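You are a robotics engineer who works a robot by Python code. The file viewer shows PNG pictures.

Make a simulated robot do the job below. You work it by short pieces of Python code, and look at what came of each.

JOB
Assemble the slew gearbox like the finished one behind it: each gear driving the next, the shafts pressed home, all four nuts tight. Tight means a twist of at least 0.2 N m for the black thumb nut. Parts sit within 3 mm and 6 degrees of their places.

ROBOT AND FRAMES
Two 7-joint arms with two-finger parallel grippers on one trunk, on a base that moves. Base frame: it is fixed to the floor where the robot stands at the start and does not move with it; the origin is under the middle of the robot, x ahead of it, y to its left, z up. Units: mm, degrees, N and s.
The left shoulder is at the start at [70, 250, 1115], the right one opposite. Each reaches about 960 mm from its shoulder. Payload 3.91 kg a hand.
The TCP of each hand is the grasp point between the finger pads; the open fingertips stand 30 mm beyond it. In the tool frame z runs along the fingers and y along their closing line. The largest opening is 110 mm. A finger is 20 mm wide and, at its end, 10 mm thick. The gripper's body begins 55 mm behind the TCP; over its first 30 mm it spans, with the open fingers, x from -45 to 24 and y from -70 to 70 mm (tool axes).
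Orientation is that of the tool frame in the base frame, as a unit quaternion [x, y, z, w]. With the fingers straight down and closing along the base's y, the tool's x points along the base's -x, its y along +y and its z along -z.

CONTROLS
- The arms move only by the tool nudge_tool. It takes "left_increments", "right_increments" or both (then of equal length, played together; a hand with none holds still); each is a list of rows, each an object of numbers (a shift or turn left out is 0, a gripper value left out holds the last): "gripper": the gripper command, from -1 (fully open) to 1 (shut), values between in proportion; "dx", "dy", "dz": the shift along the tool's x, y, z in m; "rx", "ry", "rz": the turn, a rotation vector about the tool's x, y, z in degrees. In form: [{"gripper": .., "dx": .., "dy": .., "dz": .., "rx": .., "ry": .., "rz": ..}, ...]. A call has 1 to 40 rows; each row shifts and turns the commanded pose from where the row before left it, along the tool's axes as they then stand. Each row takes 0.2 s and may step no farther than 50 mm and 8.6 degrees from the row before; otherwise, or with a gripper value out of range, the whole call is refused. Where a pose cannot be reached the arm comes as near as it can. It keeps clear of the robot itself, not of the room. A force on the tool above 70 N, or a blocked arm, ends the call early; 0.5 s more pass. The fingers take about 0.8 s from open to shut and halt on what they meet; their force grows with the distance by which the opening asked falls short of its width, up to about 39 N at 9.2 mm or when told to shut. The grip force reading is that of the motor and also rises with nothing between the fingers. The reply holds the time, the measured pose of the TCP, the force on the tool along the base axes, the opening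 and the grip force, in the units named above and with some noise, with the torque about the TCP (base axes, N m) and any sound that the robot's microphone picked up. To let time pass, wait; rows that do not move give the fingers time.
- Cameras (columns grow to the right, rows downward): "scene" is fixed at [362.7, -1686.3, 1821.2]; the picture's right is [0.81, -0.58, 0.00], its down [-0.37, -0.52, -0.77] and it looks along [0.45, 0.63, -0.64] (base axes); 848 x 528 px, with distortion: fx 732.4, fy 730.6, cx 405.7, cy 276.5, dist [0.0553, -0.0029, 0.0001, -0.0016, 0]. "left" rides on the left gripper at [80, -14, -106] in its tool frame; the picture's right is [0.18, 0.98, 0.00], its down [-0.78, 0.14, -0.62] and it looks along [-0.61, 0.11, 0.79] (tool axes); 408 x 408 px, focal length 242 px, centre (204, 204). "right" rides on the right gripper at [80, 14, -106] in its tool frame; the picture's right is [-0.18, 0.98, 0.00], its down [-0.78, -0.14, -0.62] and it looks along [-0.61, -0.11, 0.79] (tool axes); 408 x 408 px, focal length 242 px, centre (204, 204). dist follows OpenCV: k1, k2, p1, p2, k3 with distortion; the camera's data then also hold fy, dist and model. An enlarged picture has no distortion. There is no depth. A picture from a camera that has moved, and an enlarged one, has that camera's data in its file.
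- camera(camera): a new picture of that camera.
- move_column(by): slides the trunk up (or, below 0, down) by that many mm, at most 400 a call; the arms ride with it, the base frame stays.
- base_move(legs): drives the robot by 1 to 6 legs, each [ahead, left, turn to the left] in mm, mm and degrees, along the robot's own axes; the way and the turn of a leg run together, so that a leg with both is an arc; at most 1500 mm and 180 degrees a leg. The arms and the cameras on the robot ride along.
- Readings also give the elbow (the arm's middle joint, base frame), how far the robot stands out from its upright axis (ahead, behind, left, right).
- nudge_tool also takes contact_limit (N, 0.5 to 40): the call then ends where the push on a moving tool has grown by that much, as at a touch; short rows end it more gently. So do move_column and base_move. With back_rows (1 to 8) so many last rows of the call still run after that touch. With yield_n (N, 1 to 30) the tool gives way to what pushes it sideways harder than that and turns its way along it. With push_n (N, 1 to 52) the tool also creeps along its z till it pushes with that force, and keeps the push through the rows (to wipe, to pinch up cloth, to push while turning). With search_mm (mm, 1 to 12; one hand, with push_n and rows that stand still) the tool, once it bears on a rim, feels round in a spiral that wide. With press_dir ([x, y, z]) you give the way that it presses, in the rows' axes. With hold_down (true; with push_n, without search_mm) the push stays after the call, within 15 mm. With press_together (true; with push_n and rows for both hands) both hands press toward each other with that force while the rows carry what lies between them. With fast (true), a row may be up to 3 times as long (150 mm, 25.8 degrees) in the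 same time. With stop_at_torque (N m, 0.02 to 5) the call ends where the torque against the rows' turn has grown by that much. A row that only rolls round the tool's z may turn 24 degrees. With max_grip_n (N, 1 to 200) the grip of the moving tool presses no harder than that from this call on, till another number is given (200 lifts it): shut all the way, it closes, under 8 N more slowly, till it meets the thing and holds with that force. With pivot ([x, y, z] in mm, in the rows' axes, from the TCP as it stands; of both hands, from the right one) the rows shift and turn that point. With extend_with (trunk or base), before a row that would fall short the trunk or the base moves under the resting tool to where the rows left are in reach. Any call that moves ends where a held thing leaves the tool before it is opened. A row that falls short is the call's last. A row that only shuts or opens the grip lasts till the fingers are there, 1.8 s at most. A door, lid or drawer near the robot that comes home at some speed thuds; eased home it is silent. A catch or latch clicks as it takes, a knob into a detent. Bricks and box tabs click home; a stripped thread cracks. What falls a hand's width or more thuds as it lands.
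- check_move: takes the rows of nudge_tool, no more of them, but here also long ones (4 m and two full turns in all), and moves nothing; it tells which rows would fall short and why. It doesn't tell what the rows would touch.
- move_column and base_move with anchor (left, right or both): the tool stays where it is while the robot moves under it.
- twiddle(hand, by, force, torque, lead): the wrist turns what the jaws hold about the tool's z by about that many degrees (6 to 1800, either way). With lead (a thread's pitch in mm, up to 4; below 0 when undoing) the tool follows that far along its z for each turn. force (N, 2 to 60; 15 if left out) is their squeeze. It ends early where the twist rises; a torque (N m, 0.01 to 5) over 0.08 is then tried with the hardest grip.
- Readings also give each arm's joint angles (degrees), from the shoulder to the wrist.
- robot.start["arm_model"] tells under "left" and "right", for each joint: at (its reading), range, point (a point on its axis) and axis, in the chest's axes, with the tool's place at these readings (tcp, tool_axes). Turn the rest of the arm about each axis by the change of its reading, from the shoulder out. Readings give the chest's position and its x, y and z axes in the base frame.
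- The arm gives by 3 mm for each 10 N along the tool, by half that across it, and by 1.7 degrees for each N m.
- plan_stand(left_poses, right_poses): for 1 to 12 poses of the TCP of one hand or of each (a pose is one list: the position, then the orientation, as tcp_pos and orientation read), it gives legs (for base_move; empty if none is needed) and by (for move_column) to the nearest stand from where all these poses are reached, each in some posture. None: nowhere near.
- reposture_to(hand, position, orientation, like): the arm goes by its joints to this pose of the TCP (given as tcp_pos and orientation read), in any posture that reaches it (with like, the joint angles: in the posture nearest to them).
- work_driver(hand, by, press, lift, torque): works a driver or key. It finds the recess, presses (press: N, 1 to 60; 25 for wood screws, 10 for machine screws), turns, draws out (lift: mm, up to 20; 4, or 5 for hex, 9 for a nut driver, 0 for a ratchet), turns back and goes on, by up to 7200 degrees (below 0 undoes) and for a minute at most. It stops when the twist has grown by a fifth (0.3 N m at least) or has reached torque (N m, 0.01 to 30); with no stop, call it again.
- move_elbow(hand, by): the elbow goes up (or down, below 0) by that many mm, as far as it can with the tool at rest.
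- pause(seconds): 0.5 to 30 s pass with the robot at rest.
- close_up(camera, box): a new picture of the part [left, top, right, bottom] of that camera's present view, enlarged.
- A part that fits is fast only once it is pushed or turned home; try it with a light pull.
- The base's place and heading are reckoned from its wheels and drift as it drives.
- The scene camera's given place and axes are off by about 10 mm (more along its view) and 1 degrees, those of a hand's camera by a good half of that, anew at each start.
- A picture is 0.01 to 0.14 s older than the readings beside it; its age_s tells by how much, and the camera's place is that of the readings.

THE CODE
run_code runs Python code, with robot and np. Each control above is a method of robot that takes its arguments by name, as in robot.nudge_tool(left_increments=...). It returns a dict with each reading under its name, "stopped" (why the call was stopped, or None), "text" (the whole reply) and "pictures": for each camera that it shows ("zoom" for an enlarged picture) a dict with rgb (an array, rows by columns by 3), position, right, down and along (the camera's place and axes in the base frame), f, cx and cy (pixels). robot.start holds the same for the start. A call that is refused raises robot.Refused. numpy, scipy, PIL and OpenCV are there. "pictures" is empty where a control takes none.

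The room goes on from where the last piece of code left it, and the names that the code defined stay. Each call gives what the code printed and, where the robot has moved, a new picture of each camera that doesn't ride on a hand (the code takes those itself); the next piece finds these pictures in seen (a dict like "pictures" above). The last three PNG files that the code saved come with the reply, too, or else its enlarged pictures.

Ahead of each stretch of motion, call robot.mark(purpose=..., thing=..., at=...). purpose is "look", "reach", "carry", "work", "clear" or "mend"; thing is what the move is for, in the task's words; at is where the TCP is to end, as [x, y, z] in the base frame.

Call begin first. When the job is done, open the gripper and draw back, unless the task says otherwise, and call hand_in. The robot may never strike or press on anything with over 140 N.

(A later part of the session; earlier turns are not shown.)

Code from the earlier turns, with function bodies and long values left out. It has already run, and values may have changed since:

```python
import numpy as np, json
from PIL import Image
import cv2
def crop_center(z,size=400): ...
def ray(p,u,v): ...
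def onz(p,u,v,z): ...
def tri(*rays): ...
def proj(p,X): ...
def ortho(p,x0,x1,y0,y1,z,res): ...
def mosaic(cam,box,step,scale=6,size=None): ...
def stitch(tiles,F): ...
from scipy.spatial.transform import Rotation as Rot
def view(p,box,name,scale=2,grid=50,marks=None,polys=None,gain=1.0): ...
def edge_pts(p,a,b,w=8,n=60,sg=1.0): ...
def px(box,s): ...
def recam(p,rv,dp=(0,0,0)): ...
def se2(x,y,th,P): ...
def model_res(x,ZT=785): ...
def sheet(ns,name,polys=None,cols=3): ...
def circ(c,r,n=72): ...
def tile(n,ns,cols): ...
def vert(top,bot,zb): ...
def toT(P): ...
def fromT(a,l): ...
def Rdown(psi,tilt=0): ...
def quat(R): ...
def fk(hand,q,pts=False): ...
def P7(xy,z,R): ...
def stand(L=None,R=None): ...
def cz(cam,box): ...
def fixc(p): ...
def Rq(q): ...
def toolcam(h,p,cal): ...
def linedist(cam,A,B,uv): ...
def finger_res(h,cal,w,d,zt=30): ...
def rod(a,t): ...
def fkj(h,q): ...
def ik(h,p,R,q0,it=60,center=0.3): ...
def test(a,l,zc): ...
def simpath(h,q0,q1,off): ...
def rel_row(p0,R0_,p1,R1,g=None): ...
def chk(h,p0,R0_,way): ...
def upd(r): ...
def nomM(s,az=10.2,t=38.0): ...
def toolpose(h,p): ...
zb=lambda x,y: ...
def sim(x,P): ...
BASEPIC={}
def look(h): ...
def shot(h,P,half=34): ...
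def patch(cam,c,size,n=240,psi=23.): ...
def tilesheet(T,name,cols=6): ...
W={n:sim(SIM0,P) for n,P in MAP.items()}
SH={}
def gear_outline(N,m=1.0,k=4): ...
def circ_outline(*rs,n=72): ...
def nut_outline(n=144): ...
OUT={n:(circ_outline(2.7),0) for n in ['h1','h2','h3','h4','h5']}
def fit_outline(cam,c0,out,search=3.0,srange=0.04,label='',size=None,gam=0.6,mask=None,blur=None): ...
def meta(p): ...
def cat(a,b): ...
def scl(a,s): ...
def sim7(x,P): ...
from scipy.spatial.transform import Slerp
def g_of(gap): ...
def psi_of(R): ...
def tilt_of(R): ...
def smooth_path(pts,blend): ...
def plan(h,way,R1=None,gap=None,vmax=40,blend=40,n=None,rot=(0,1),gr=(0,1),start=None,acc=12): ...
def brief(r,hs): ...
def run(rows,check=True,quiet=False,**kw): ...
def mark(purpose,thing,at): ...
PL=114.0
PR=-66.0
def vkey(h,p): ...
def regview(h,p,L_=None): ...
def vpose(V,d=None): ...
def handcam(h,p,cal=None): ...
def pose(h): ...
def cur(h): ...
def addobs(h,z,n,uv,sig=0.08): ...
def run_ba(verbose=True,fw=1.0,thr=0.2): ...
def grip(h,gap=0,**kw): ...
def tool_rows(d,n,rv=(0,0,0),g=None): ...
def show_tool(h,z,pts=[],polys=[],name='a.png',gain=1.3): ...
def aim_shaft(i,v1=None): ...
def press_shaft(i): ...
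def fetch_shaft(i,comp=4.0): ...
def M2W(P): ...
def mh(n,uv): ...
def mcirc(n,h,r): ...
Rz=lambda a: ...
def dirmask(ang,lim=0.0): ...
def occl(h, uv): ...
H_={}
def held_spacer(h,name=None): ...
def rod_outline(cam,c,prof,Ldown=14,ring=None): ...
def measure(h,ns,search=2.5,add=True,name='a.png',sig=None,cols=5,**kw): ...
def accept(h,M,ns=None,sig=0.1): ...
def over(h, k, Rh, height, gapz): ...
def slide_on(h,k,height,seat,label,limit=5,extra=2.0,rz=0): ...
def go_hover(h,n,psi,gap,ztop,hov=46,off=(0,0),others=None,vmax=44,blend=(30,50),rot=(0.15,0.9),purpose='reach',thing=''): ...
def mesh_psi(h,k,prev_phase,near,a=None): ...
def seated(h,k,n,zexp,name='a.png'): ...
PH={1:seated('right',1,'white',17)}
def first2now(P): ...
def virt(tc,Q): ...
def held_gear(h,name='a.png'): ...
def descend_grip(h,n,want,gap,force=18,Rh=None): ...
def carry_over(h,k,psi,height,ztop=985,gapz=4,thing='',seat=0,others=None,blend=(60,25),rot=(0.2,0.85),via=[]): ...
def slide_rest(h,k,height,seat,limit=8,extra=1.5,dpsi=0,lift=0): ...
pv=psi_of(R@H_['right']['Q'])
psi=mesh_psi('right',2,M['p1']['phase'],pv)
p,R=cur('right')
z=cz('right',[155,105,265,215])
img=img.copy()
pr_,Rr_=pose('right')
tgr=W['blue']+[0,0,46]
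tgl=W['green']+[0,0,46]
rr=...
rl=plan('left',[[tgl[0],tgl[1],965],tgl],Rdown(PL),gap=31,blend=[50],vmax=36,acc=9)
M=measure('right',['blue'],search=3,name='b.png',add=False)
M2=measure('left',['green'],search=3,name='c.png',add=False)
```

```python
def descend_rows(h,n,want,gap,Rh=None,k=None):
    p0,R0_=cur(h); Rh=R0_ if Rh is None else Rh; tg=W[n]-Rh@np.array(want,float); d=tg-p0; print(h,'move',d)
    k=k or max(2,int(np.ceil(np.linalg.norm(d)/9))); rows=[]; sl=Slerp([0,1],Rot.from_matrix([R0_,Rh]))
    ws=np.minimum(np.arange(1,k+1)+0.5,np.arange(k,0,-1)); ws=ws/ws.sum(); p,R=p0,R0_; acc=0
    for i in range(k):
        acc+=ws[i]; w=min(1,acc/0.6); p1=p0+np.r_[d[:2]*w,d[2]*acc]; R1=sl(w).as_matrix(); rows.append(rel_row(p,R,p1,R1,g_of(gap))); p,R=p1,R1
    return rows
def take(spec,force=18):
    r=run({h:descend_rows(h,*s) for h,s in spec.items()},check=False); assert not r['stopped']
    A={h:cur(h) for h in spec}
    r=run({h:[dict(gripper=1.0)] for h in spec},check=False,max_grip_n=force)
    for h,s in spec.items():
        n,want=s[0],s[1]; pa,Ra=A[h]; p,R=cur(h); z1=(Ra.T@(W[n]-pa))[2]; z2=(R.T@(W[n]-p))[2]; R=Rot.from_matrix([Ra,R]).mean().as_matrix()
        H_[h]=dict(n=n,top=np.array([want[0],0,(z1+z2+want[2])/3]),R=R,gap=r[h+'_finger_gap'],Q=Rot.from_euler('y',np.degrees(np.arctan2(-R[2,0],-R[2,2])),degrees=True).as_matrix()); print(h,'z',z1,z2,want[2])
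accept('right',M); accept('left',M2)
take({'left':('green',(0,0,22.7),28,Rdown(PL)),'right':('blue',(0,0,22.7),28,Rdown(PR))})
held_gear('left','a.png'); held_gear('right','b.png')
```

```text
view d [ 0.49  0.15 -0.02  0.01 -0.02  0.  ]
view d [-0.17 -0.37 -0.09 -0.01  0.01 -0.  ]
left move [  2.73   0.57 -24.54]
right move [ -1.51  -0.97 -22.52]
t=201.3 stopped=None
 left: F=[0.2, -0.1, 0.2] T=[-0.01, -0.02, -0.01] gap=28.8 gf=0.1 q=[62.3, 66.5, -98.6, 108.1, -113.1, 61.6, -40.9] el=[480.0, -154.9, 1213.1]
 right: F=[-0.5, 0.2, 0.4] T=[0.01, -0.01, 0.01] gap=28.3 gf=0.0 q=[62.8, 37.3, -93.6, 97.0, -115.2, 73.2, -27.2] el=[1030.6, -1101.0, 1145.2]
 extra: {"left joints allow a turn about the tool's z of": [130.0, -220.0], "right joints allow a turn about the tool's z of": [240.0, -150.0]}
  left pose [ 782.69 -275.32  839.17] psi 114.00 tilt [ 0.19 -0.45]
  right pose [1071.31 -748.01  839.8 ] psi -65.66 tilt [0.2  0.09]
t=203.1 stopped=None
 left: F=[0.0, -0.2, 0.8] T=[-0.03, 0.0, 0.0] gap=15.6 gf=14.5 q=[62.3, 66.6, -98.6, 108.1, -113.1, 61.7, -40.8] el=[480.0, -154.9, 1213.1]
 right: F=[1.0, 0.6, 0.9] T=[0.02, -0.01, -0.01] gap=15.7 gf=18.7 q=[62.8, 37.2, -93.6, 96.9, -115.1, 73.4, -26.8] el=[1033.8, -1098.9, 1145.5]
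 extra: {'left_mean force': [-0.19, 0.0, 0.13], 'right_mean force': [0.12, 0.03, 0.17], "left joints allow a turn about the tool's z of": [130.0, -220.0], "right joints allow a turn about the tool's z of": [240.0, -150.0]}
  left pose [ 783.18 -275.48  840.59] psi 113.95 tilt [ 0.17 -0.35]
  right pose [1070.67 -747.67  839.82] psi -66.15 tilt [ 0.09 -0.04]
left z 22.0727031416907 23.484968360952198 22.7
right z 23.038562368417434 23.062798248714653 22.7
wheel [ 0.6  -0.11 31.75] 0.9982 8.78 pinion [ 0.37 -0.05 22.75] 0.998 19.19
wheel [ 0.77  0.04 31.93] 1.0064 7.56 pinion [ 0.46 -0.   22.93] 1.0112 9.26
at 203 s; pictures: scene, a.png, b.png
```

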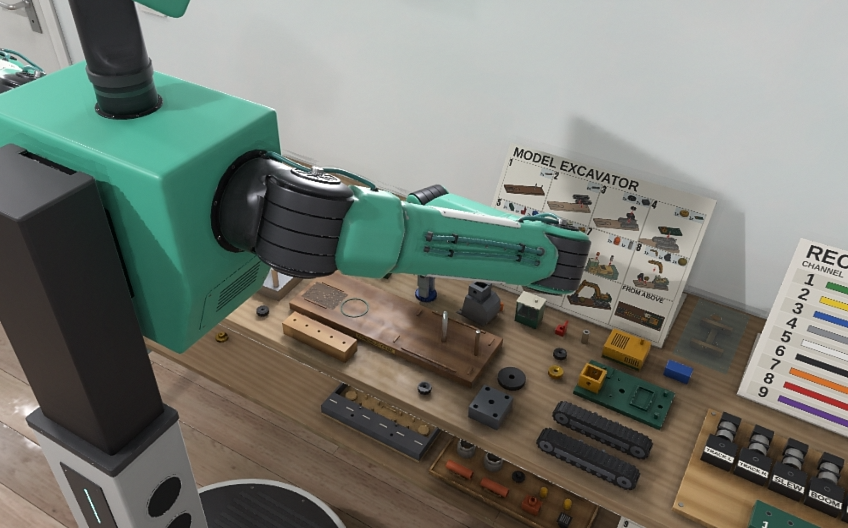

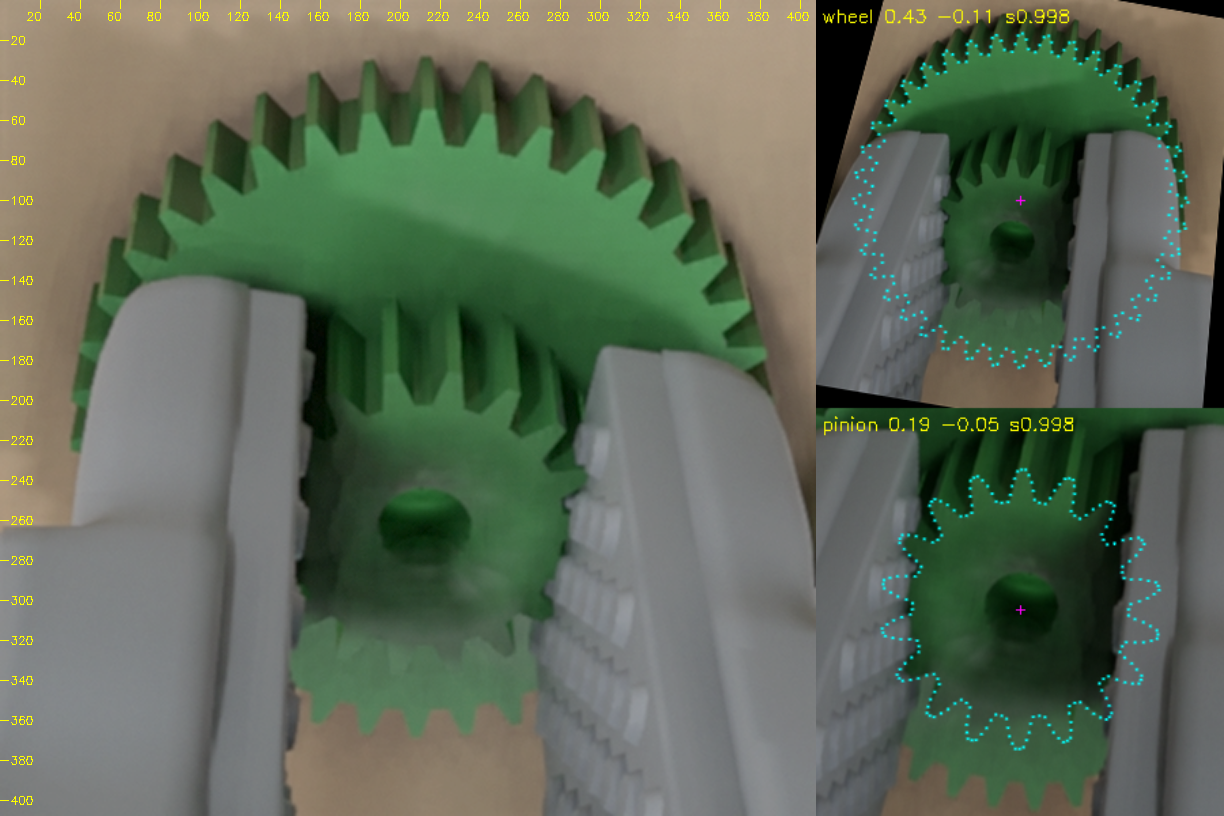

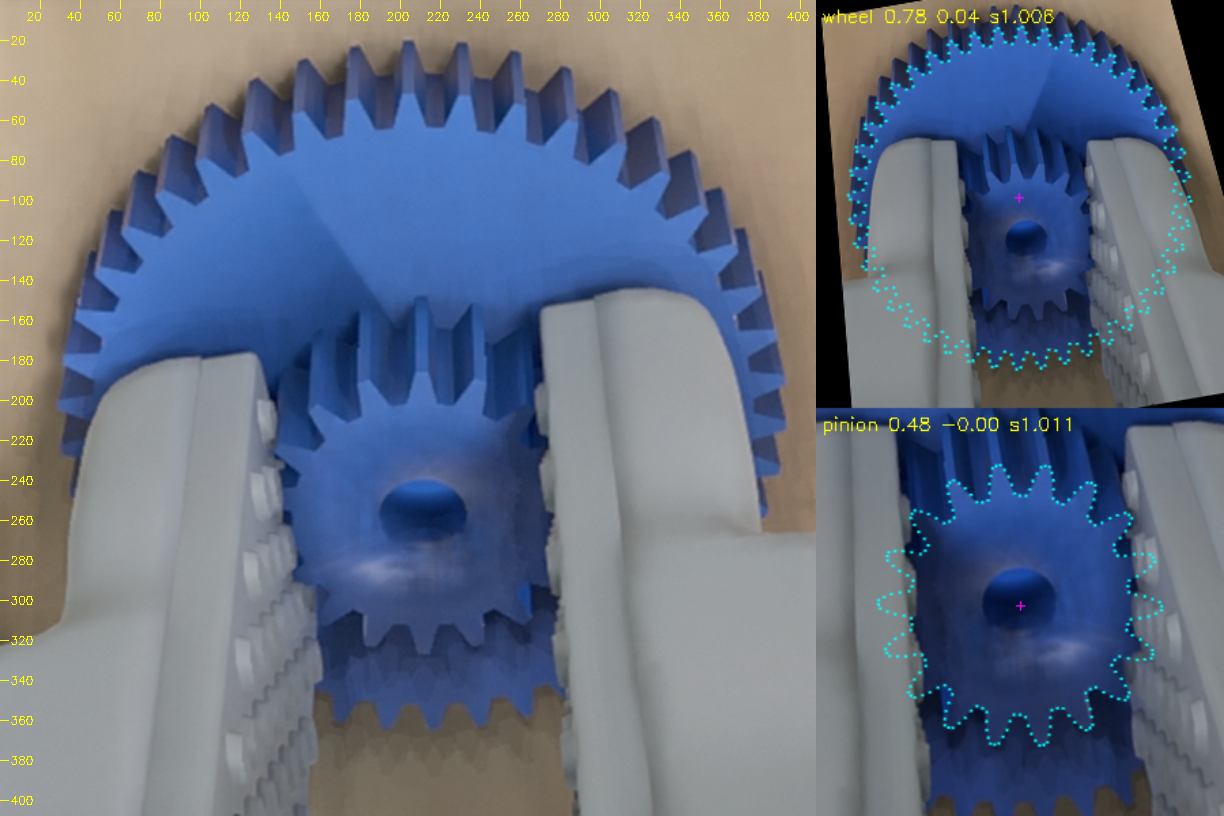

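```python
psi=mesh_psi('left',3,PH[2],PL); print(psi)
pr_,Rr_=cur('right')
rr=plan('right',[[pr_[0],pr_[1],965],np.r_[fromT(630,-1085),975]],Rr_,blend=[50],vmax=24,acc=8)
carry_over('left',3,psi,17,ztop=982,thing='green gear',seat=18,others={'right':rr},blend=(45,25))
M=measure('left',['t4','t5','stFR','stBR'],search=2.5,add=False,name='b.png',srange=0.04); print({n:o['d'] for n,o in M.items()})
held_gear('left')
```

```text
112.17253359363286
t=206.9 stopped=None
 left: F=[-0.5, -0.3, -0.5] T=[0.01, 0.02, -0.03] gap=15.6 gf=14.9 q=[68.0, 48.8, -97.3, 125.8, -116.4, 79.4, -10.5] el=[597.4, -183.5, 1192.9]
 right: F=[0.0, 0.8, 0.1] T=[-0.01, 0.02, 0.0] gap=15.7 gf=19.0 q=[70.8, 41.5, -89.3, 117.4, -108.5, 86.1, -14.4] el=[1040.9, -1124.1, 1198.1]
 extra: {"left joints allow a turn about the tool's z of": [170.0, -190.0], "right joints allow a turn about the tool's z of": [200.0, -160.0]}
  left pose [ 816.6  -475.7   926.96] psi 112.10 tilt [ 0.15 -0.27]
  right pose [1003.66 -753.77  974.86] psi -66.09 tilt [ 0.1  -0.07]
skip stBR
{'t4': array([0.57, 0.41, 0.  ]), 't5': array([0.23, 0.66, 0.  ]), 'stFR': array([0.53, 0.99, 0.  ])}
wheel [ 0.66 -0.12 31.75] 0.9953 8.81 pinion [ 0.39 -0.06 22.75] 0.9964 19.31
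at 207 s; pictures: scene, b.png, a.png
```

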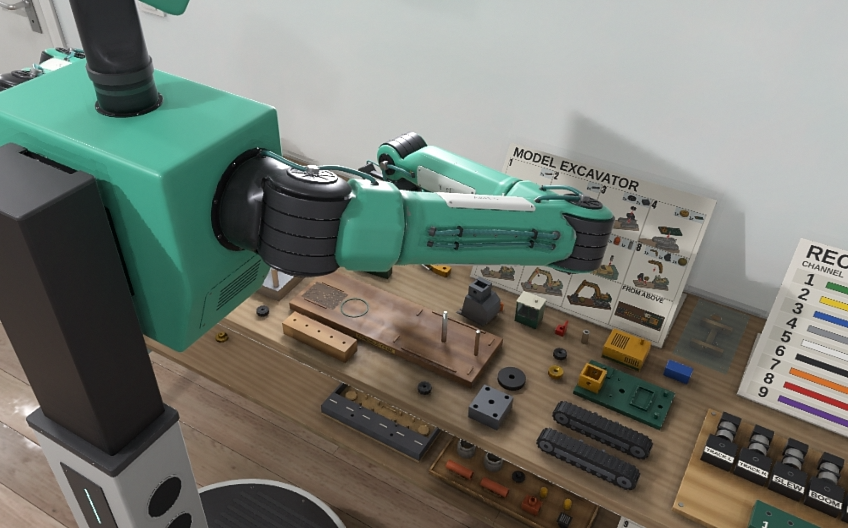

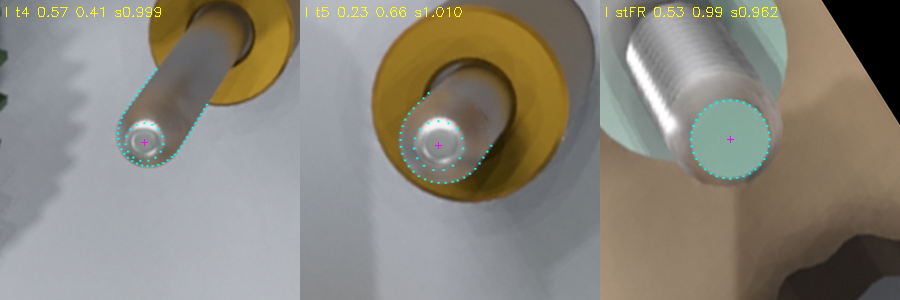

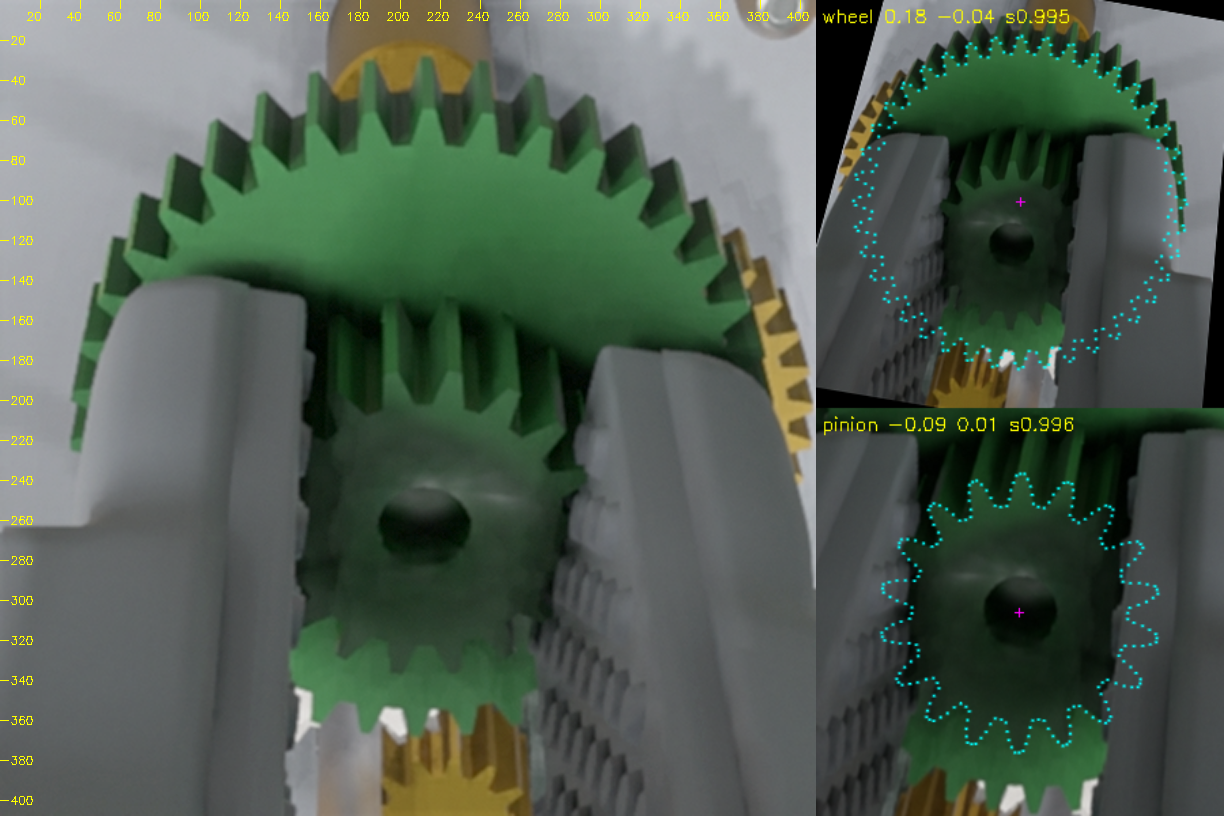

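```python
accept('left',M); p,R=cur('left'); pv=psi_of(R@H_['left']['Q'])
psi=mesh_psi('left',3,PH[2],pv); print(psi,pv)
hb=slide_rest('left',3,17,18,dpsi=psi-pv)
if hb<19.8:
    mark('clear','green gear',W['h3']+[0,0,130]); r=grip('left',27); del H_['left']
    M=measure('left',['t4','t5','stFR'],search=2.5,add=False,name='b.png',srange=0.04); accept('left',M)
    PH[3]=seated('left',3,'green',35)
else:
    z=cz('left',[155,105,265,215]); show_tool('left',z)
```

```text
view d [-0.19 -0.6   0.65 -0.04  0.01 -0.01]
112.20442162805426 112.09955475078155
lat [-0.17 -0.01 -0.  ] gap 2.29
t=209.9 stopped=stopped in row 11 (left hand): the force on the tool changed by as much as was asked; the commanded pose now lies on the row's line, as far along as the tool got
 left: F=[-1.1, -0.2, -0.4] T=[-0.01, 0.02, -0.03] gap=15.6 gf=15.2 q=[64.4, 47.5, -98.9, 122.3, -120.5, 76.5, -11.1] el=[599.3, -189.1, 1175.0]
 extra: {"left joints allow a turn about the tool's z of": [180.0, -220.0], 'stopped in row 11 (left hand)': "the force on the tool changed by as much as was asked; the commanded pose now lies on the row's line, as far along as the tool got"}
  left pose [ 817.61 -476.37  887.8 ] psi 112.12 tilt [ 0.23 -0.27]
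bottom above plate 18.78 wanted 18
t=210.4 stopped=None
 left: F=[0.2, -0.1, 0.1] T=[0.0, -0.03, -0.01] gap=26.8 gf=0.0 q=[64.4, 47.6, -98.8, 122.3, -120.3, 76.4, -11.3] el=[601.5, -185.6, 1172.2]
 extra: {'left_mean force': [0.0, -0.22, 0.17], 'right_mean force': [-0.33, 0.18, -0.45], "left joints allow a turn about the tool's z of": [180.0, -220.0]}
  left pose [ 816.83 -476.16  889.09] psi 112.05 tilt [ 0.11 -0.34]
view d [ 0.18  0.35 -0.43  0.02 -0.    0.01]
green pinion offset in tool [-0.11 -0.03 -0.  ] -> height error about 0.2 phase 12.78
at 210 s; pictures: scene, b.png, a.png
```

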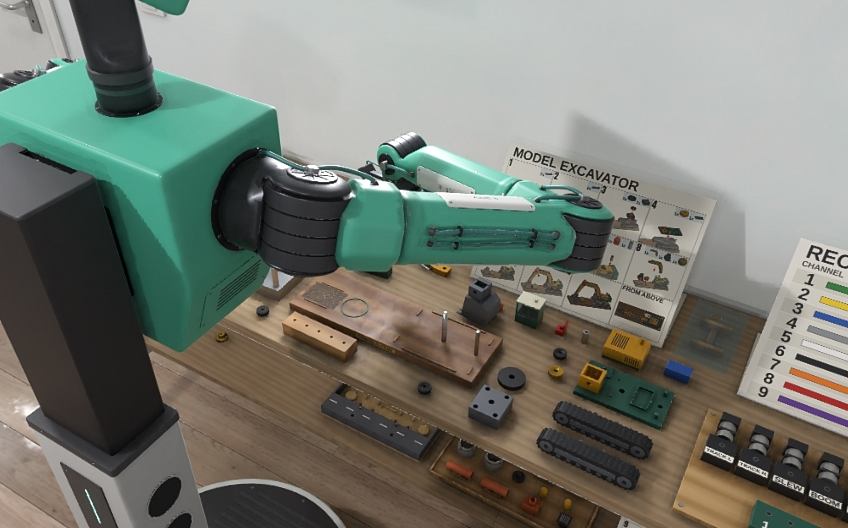

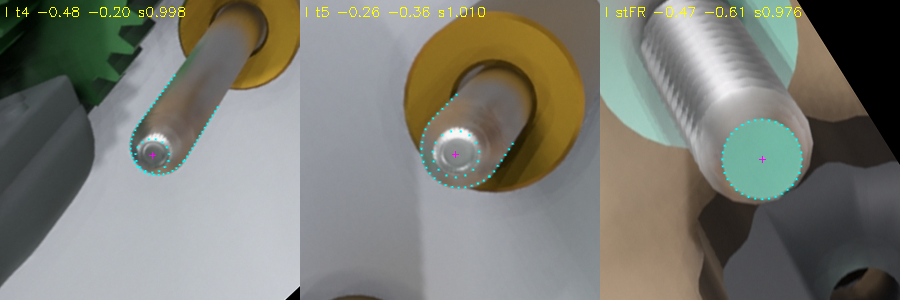

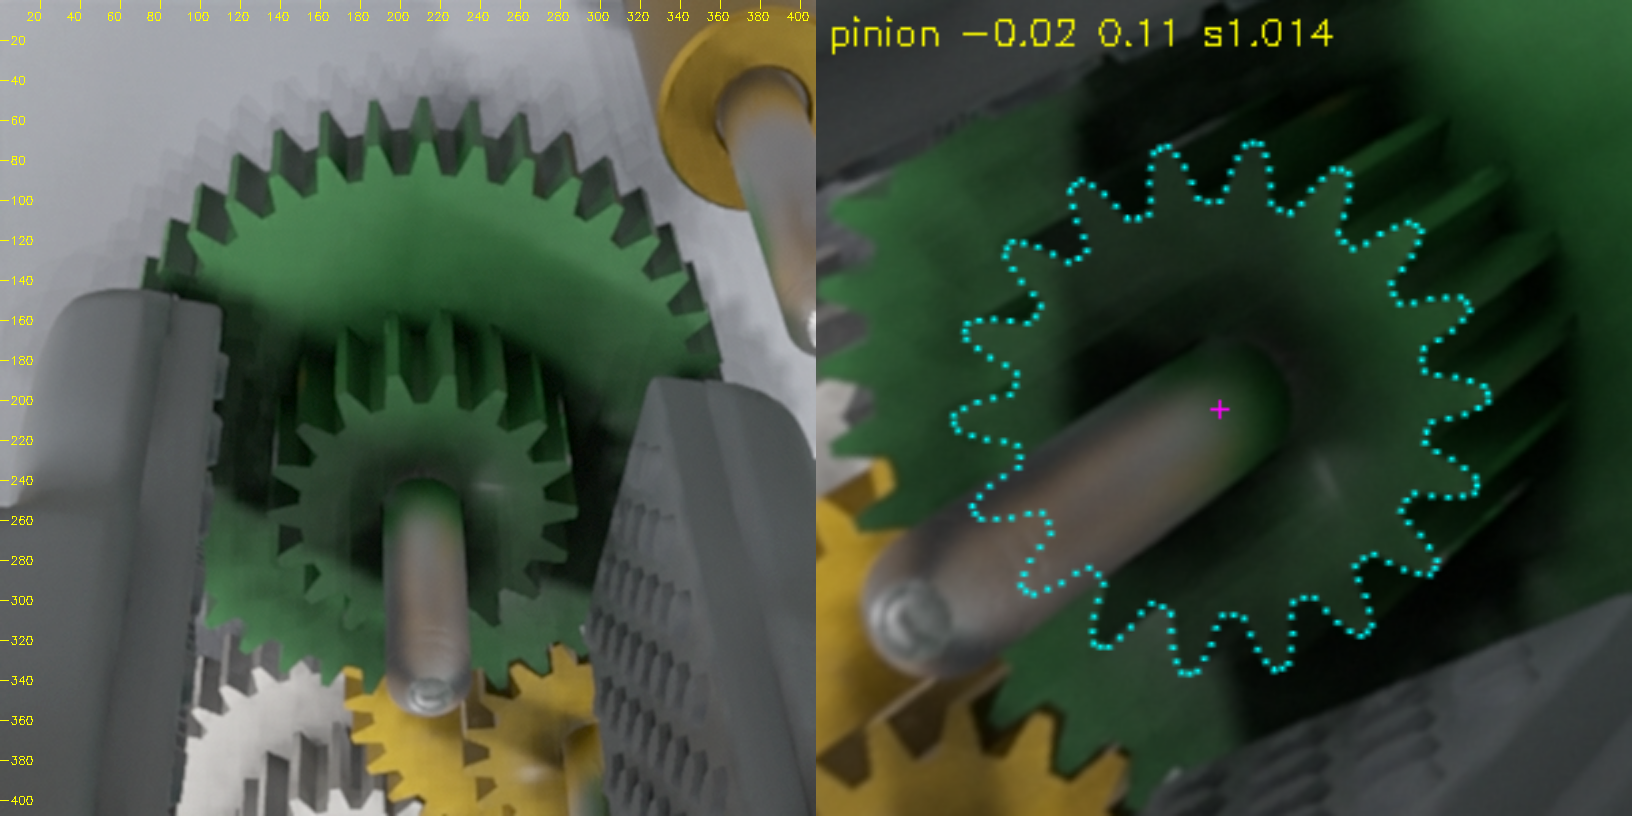

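```python
pl_,Rl=pose('left'); look('right'); tgl=W['red']+[0,0,46]
rl=plan('left',[[pl_[0],pl_[1],965],[tgl[0],tgl[1],965],tgl],Rdown(PL),gap=31,blend=[25,45],gr=(0.25,0.8),vmax=44,acc=10)
psi=mesh_psi('right',4,PH[3],PR); print(psi)
Rh=Rdown(psi)@H_['right']['Q'].T; tg=over('right',4,Rh,17,4)
mark('carry','blue gear',tg-[0,0,33])
rr=plan('right',[[tg[0],tg[1],982],tg],Rh,blend=[25],vmax=36,acc=8)
print(len(rl),len(rr))
r=run({'left':rl,'right':[dict(dx=0.)]*5+rr})
W['p3']=W['h3']+[0,0,35]; OUT['p3']=OUT['p1']
M=measure('right',['t1','t2','t3','p3'],search=2.5,add=False,name='b.png',srange=0.04); print({n:(o['d'],o['phase']) for n,o in M.items()})
held_gear('right'); M2=measure('left',['red'],search=3,name='c.png',add=False); print(M2['red']['d'])
```

```text
-69.43505995054326
17 14
t=215.4 stopped=None
 left: F=[0.1, 0.5, -0.3] T=[0.0, 0.03, 0.0] gap=30.6 gf=0.0 q=[69.0, 41.6, -87.1, 47.6, -94.4, 70.8, -82.6] el=[648.5, -201.9, 1191.6]
 right: F=[0.4, -0.6, -0.3] T=[-0.02, 0.0, 0.05] gap=15.7 gf=19.0 q=[65.1, -2.1, -94.4, 96.3, -115.2, 89.5, 12.0] el=[990.5, -831.1, 1133.4]
 extra: {"left joints allow a turn about the tool's z of": [80.0, -250.0], "right joints allow a turn about the tool's z of": [180.0, -190.0]}
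  left pose [980.46 -77.95 876.04] psi 113.98 tilt [0.13 0.17]
  right pose [ 810.88 -507.13  927.73] psi -69.61 tilt [-0.2   0.01]
{'t1': (array([-0.09,  1.14,  0.  ]), 0), 't2': (array([-0.03,  1.31,  0.  ]), 0), 't3': (array([-0.2 ,  1.27,  0.  ]), 0), 'p3': (array([-0.15,  1.09,  0.  ]), np.float64(12.758386780384772))}
wheel [ 0.81  0.03 31.93] 1.0069 7.43 pinion [ 0.48 -0.   22.93] 1.0019 9.09
[-0.88  0.61  0.  ]
at 215 s; pictures: scene, b.png, a.png, c.png
```

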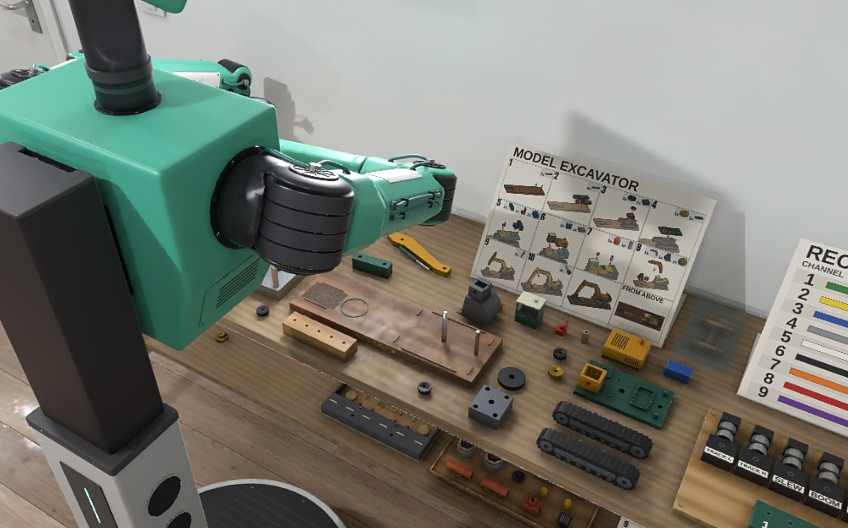

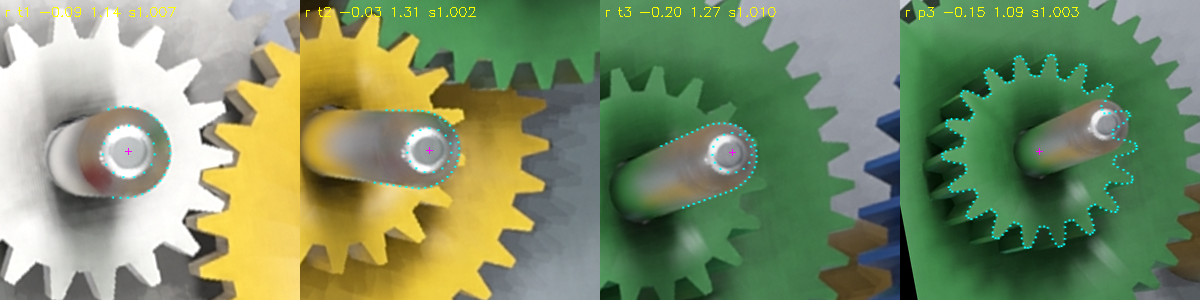

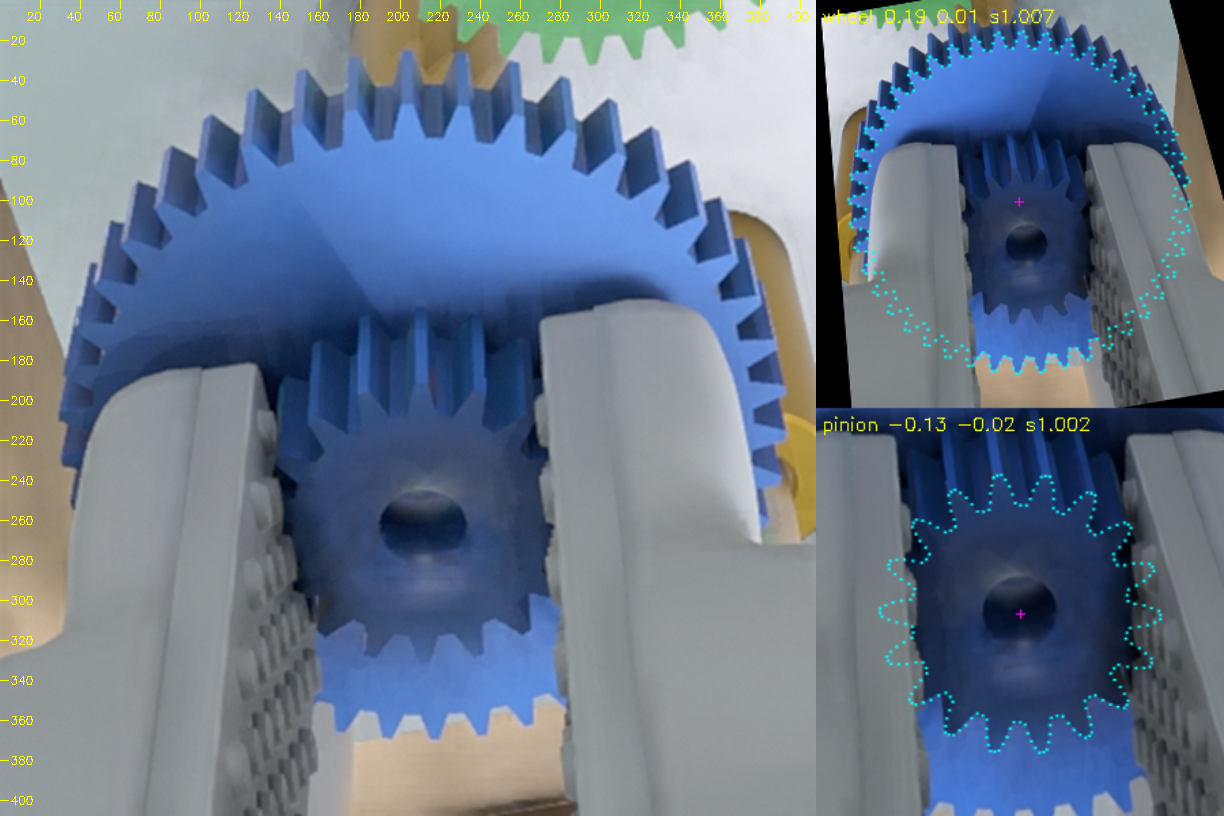

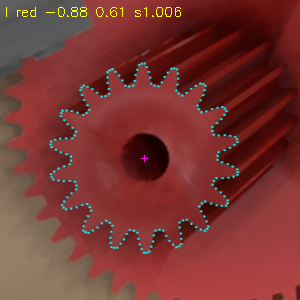

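```python
MR=M2
accept('right',M,['t1','t2','t3']); p,R=cur('right'); pv=psi_of(R@H_['right']['Q'])
psi=mesh_psi('right',4,M['p3']['phase'],pv); print(psi,pv)
hb=slide_rest('right',4,17,27,dpsi=psi-pv)
if hb<29:
    mark('clear','blue gear',W['h4']+[0,0,130]); r=grip('right',27); del H_['right']
    M=measure('right',['t1','t2','t3'],search=2.5,add=False,name='b.png',srange=0.04); accept('right',M)
    PH[4]=seated('right',4,'blue',44)
else:
    z=cz('right',[155,105,265,215]); show_tool('right',z)
```

```text
view d [ 0.08 -1.02  0.26 -0.02 -0.    0.01]
-69.55723724739981 -69.60008225204545
lat [ 0.52  0.56 -0.  ] gap 2.59
t=217.5 stopped=None
 right: F=[0.0, -2.9, 5.5] T=[-0.06, 0.02, 0.0] gap=15.7 gf=18.3 q=[63.0, -2.4, -96.6, 93.5, -117.3, 86.7, 10.7] el=[982.0, -837.3, 1119.6]
 extra: {"right joints allow a turn about the tool's z of": [190.0, -190.0]}
  right pose [ 811.35 -507.52  897.35] psi -69.56 tilt [-0.2  -0.11]
bottom above plate 28.2 wanted 27
t=218.9 stopped=None
 right: F=[-0.2, 0.4, -0.3] T=[0.02, 0.01, 0.03] gap=26.8 gf=0.1 q=[63.1, -2.4, -96.6, 93.4, -117.2, 86.8, 10.7] el=[981.5, -834.4, 1118.0]
 extra: {'left_mean force': [0.16, 0.05, -0.18], 'right_mean force': [-0.24, -0.79, -0.01], "right joints allow a turn about the tool's z of": [190.0, -190.0]}
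  right pose [ 812.02 -506.75  896.09] psi -69.57 tilt [-0.16 -0.16]
view d [-0.83  0.36 -0.07  0.    0.01  0.02]
blue pinion offset in tool [-0.03  0.08 -0.  ] -> height error about 0.0 phase 1.74
at 219 s; pictures: scene, b.png, a.png
```

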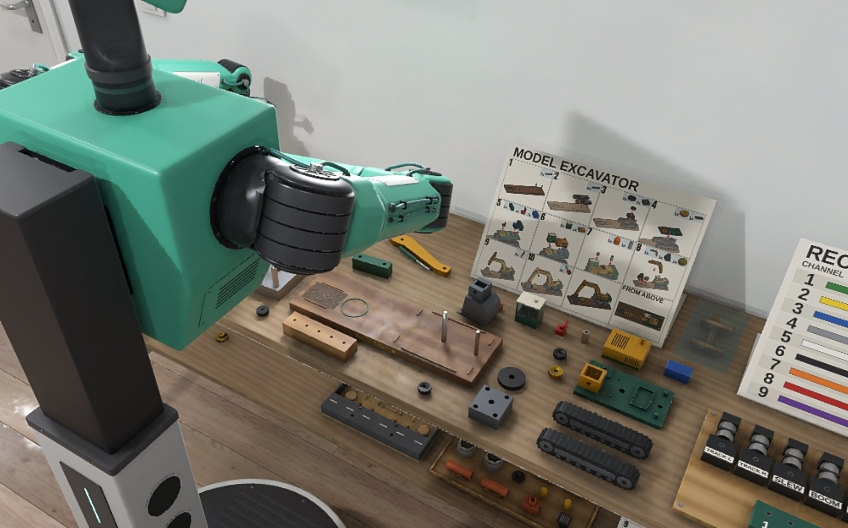

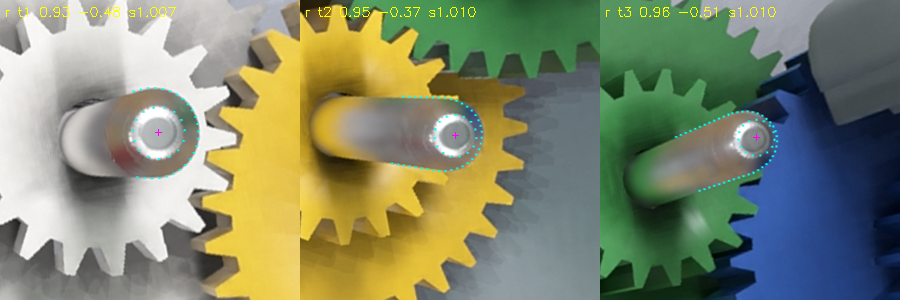

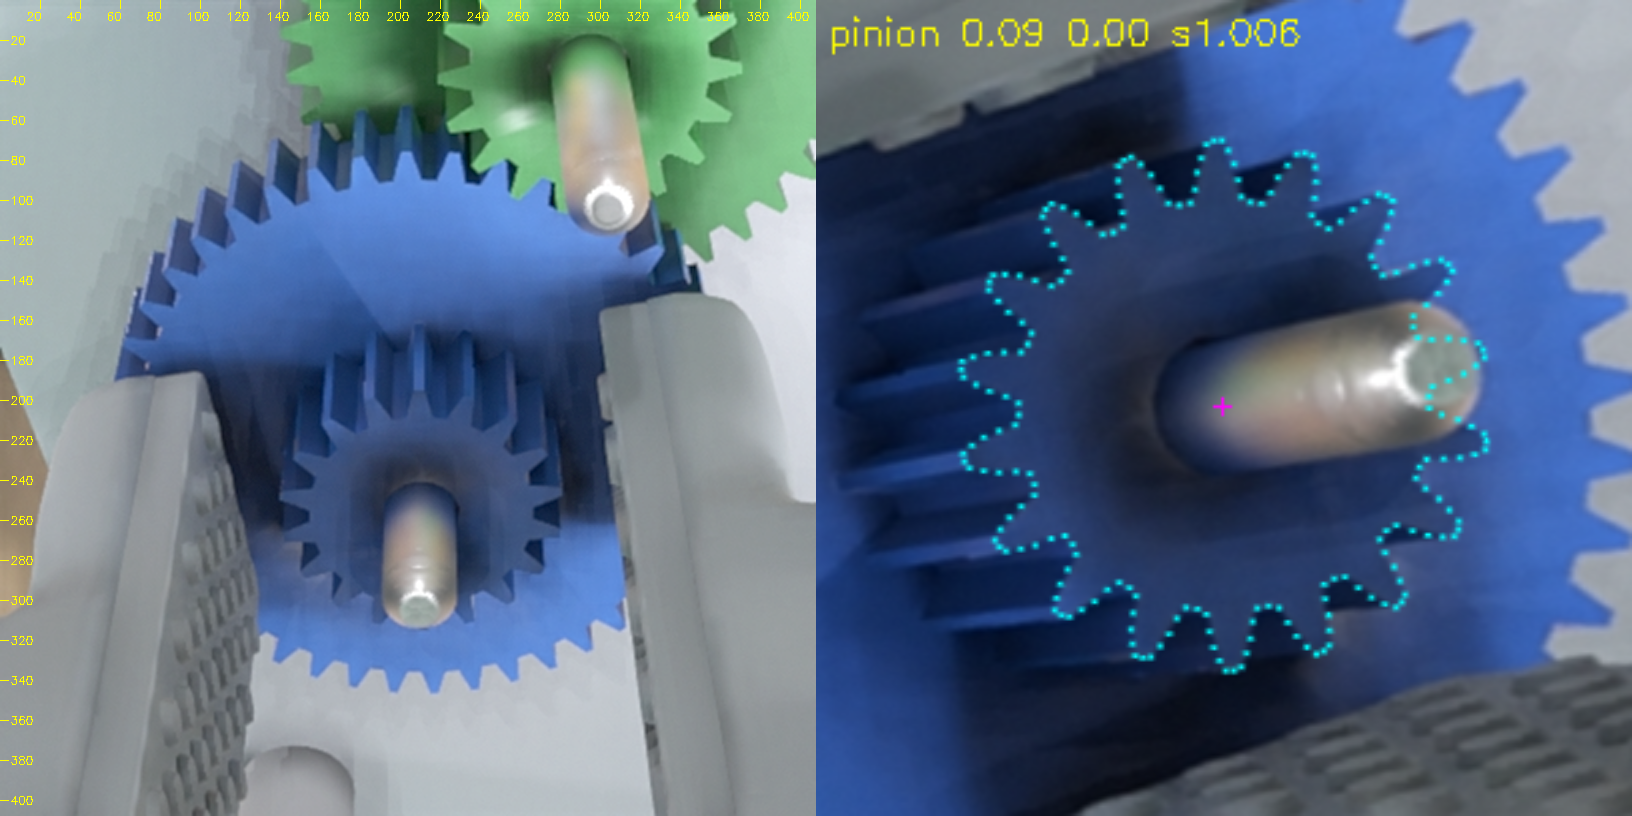

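```python
look('left'); M2=measure('left',['red'],search=3,name='c.png',add=False); accept('left',M2)
pr_,Rr_=pose('right')
RW=np.r_[fromT(690,-1302),1000]
mark('reach','red gear',W['red']+[0,0,16])
rr=plan('right',[[pr_[0],pr_[1],985],RW],Rdown(22),gap=108,blend=[35],rot=(0.2,0.95),gr=(0.3,0.9),vmax=44,acc=10)
rl=descend_rows('left','red',(0,0,16),28,Rdown(PL))
r=run({'right':rr,'left':[dict(dx=0.)]*(len(rr)-len(rl))+rl}); assert not r['stopped']
pa,Ra=cur('left'); M2=measure('left',['red'],search=3,name='c.png',add=False); print(Ra.T@(M2['red']['c']-pa))
assert abs((Ra.T@(M2['red']['c']-pa))[1])<2.5
r=run({'left':[dict(gripper=1.0)]},check=False,max_grip_n=18)
p,R=cur('left'); z1=(Ra.T@(W['red']-pa))[2]; z2=(R.T@(W['red']-p))[2]; R=Rot.from_matrix([Ra,R]).mean().as_matrix()
H_['left']=dict(n='red',top=np.array([0,0,(z1+z2+16)/3]),R=R,gap=r['left_finger_gap'],Q=Rot.from_euler('y',np.degrees(np.arctan2(-R[2,0],-R[2,2])),degrees=True).as_matrix()); print(z1,z2)
held_gear('left')
```

```text
view d [ 0.51 -0.28 -0.24 -0.01 -0.02 -0.  ]
left move [  1.79  -0.53 -30.47]
t=224.5 stopped=None
 right: F=[0.2, -1.1, -0.3] T=[-0.01, 0.02, 0.01] gap=108.0 gf=0.1 q=[78.8, 64.3, -93.3, 107.6, -99.1, 78.6, -134.7] el=[983.7, -1256.7, 1266.9]
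 left: F=[-1.0, 0.2, -0.1] T=[-0.04, 0.03, 0.0] gap=27.7 gf=0.1 q=[66.4, 38.1, -86.8, 41.2, -93.8, 68.2, -85.8] el=[666.8, -218.1, 1174.8]
 extra: {"left joints allow a turn about the tool's z of": [80.0, -260.0], "right joints allow a turn about the tool's z of": [310.0, -30.0]}
  right pose [1145.25 -929.28  999.12] psi 22.13 tilt [0.15 0.  ]
  left pose [983.49 -79.53 844.6 ] psi 113.92 tilt [0.01 0.08]
[-0.64  0.63 15.13]
t=225.7 stopped=None
 left: F=[0.4, -0.4, -0.2] T=[0.0, -0.02, 0.02] gap=16.1 gf=14.9 q=[66.4, 37.8, -86.8, 40.6, -93.7, 68.5, -85.7] el=[669.7, -217.8, 1176.2]
 extra: {'left_mean force': [-0.02, -0.12, -0.18], 'right_mean force': [-0.08, -0.03, -0.06], "left joints allow a turn about the tool's z of": [80.0, -260.0]}
  left pose [983.79 -79.04 844.47] psi 114.31 tilt [-0.2  -0.09]
15.132792064869074 15.002832665403616
wheel [-0.94 -0.   37.38] 1.0069 6.56 pinion [-0.83 -0.02 15.38] 0.9996 13.03
at 226 s; pictures: scene, c.png, a.png
```

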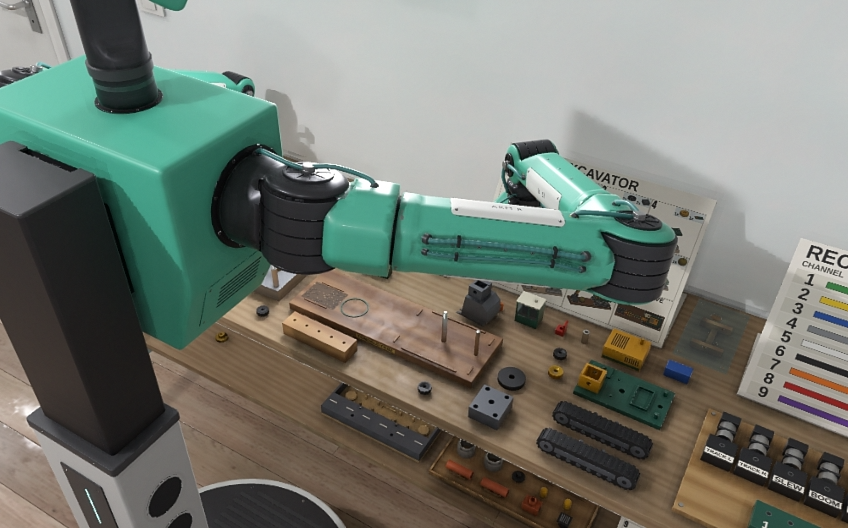

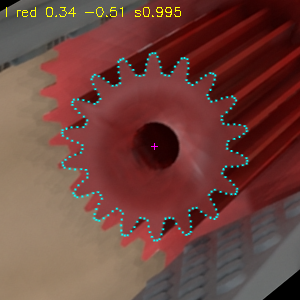

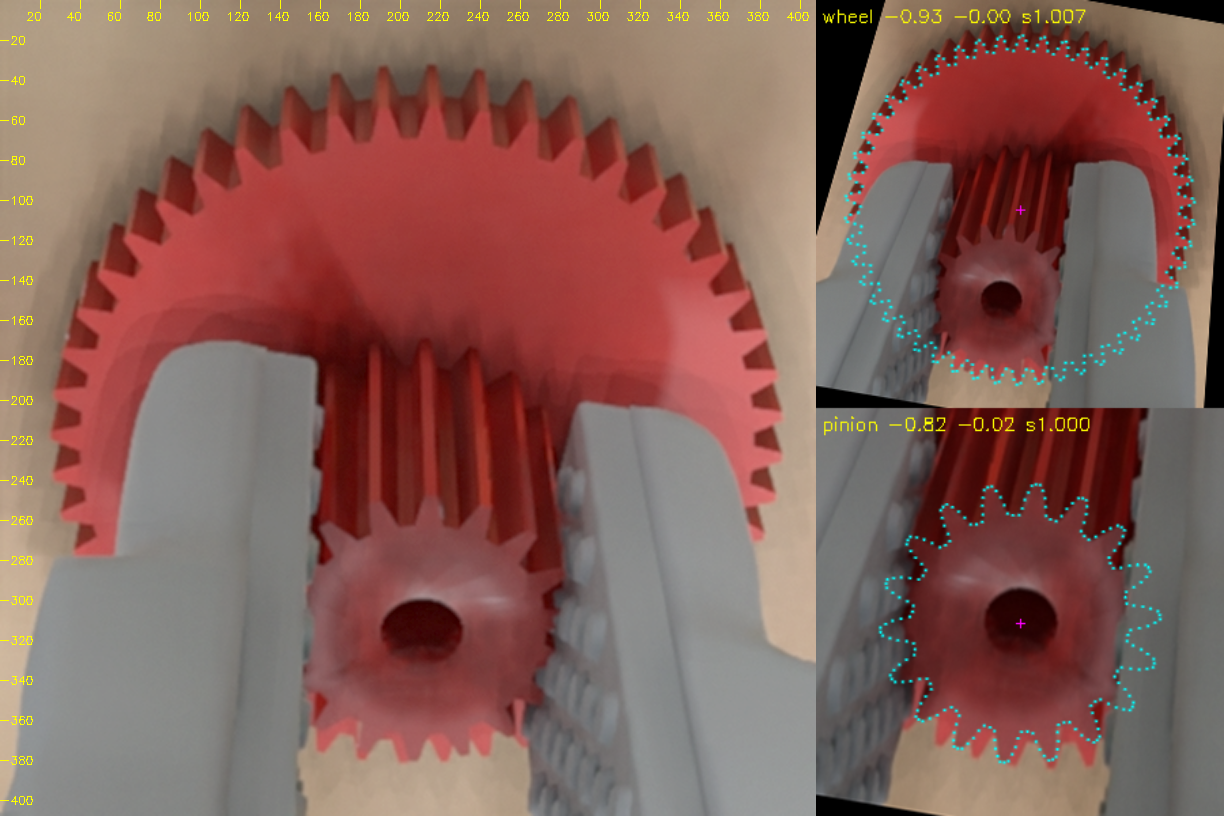

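```python
psi=mesh_psi('left',5,PH[4],PL); print(psi)
carry_over('left',5,psi,30,ztop=990,thing='red gear',seat=36,blend=(70,25))
M=measure('left',['stFR','stBR','n1'],search=2.5,add=False,name='b.png',srange=0.04); print({n:o['d'] for n,o in M.items()})
held_gear('left'); view(BASEPIC['left'],[0,0,408,408],'c.png',2);
```

```text
112.1619527445044
t=230.5 stopped=None
 left: F=[0.2, 0.4, -0.2] T=[0.03, 0.01, 0.0] gap=16.0 gf=18.8 q=[66.3, 40.3, -94.9, 123.6, -116.9, 83.6, -5.4] el=[650.0, -208.0, 1174.5]
 extra: {"left joints allow a turn about the tool's z of": [180.0, -200.0]}
  left pose [ 838.38 -524.51  934.83] psi 111.90 tilt [0.28 0.17]
{'stFR': array([0.34, 0.62, 0.  ]), 'stBR': array([-0.11,  0.42,  0.  ]), 'n1': array([0.44, 0.73, 0.  ])}
wheel [-0.88  0.01 37.38] 1.0069 6.56 pinion [-0.77 -0.03 15.38] 0.9997 13.06
at 231 s; pictures: scene, b.png, a.png, c.png
```

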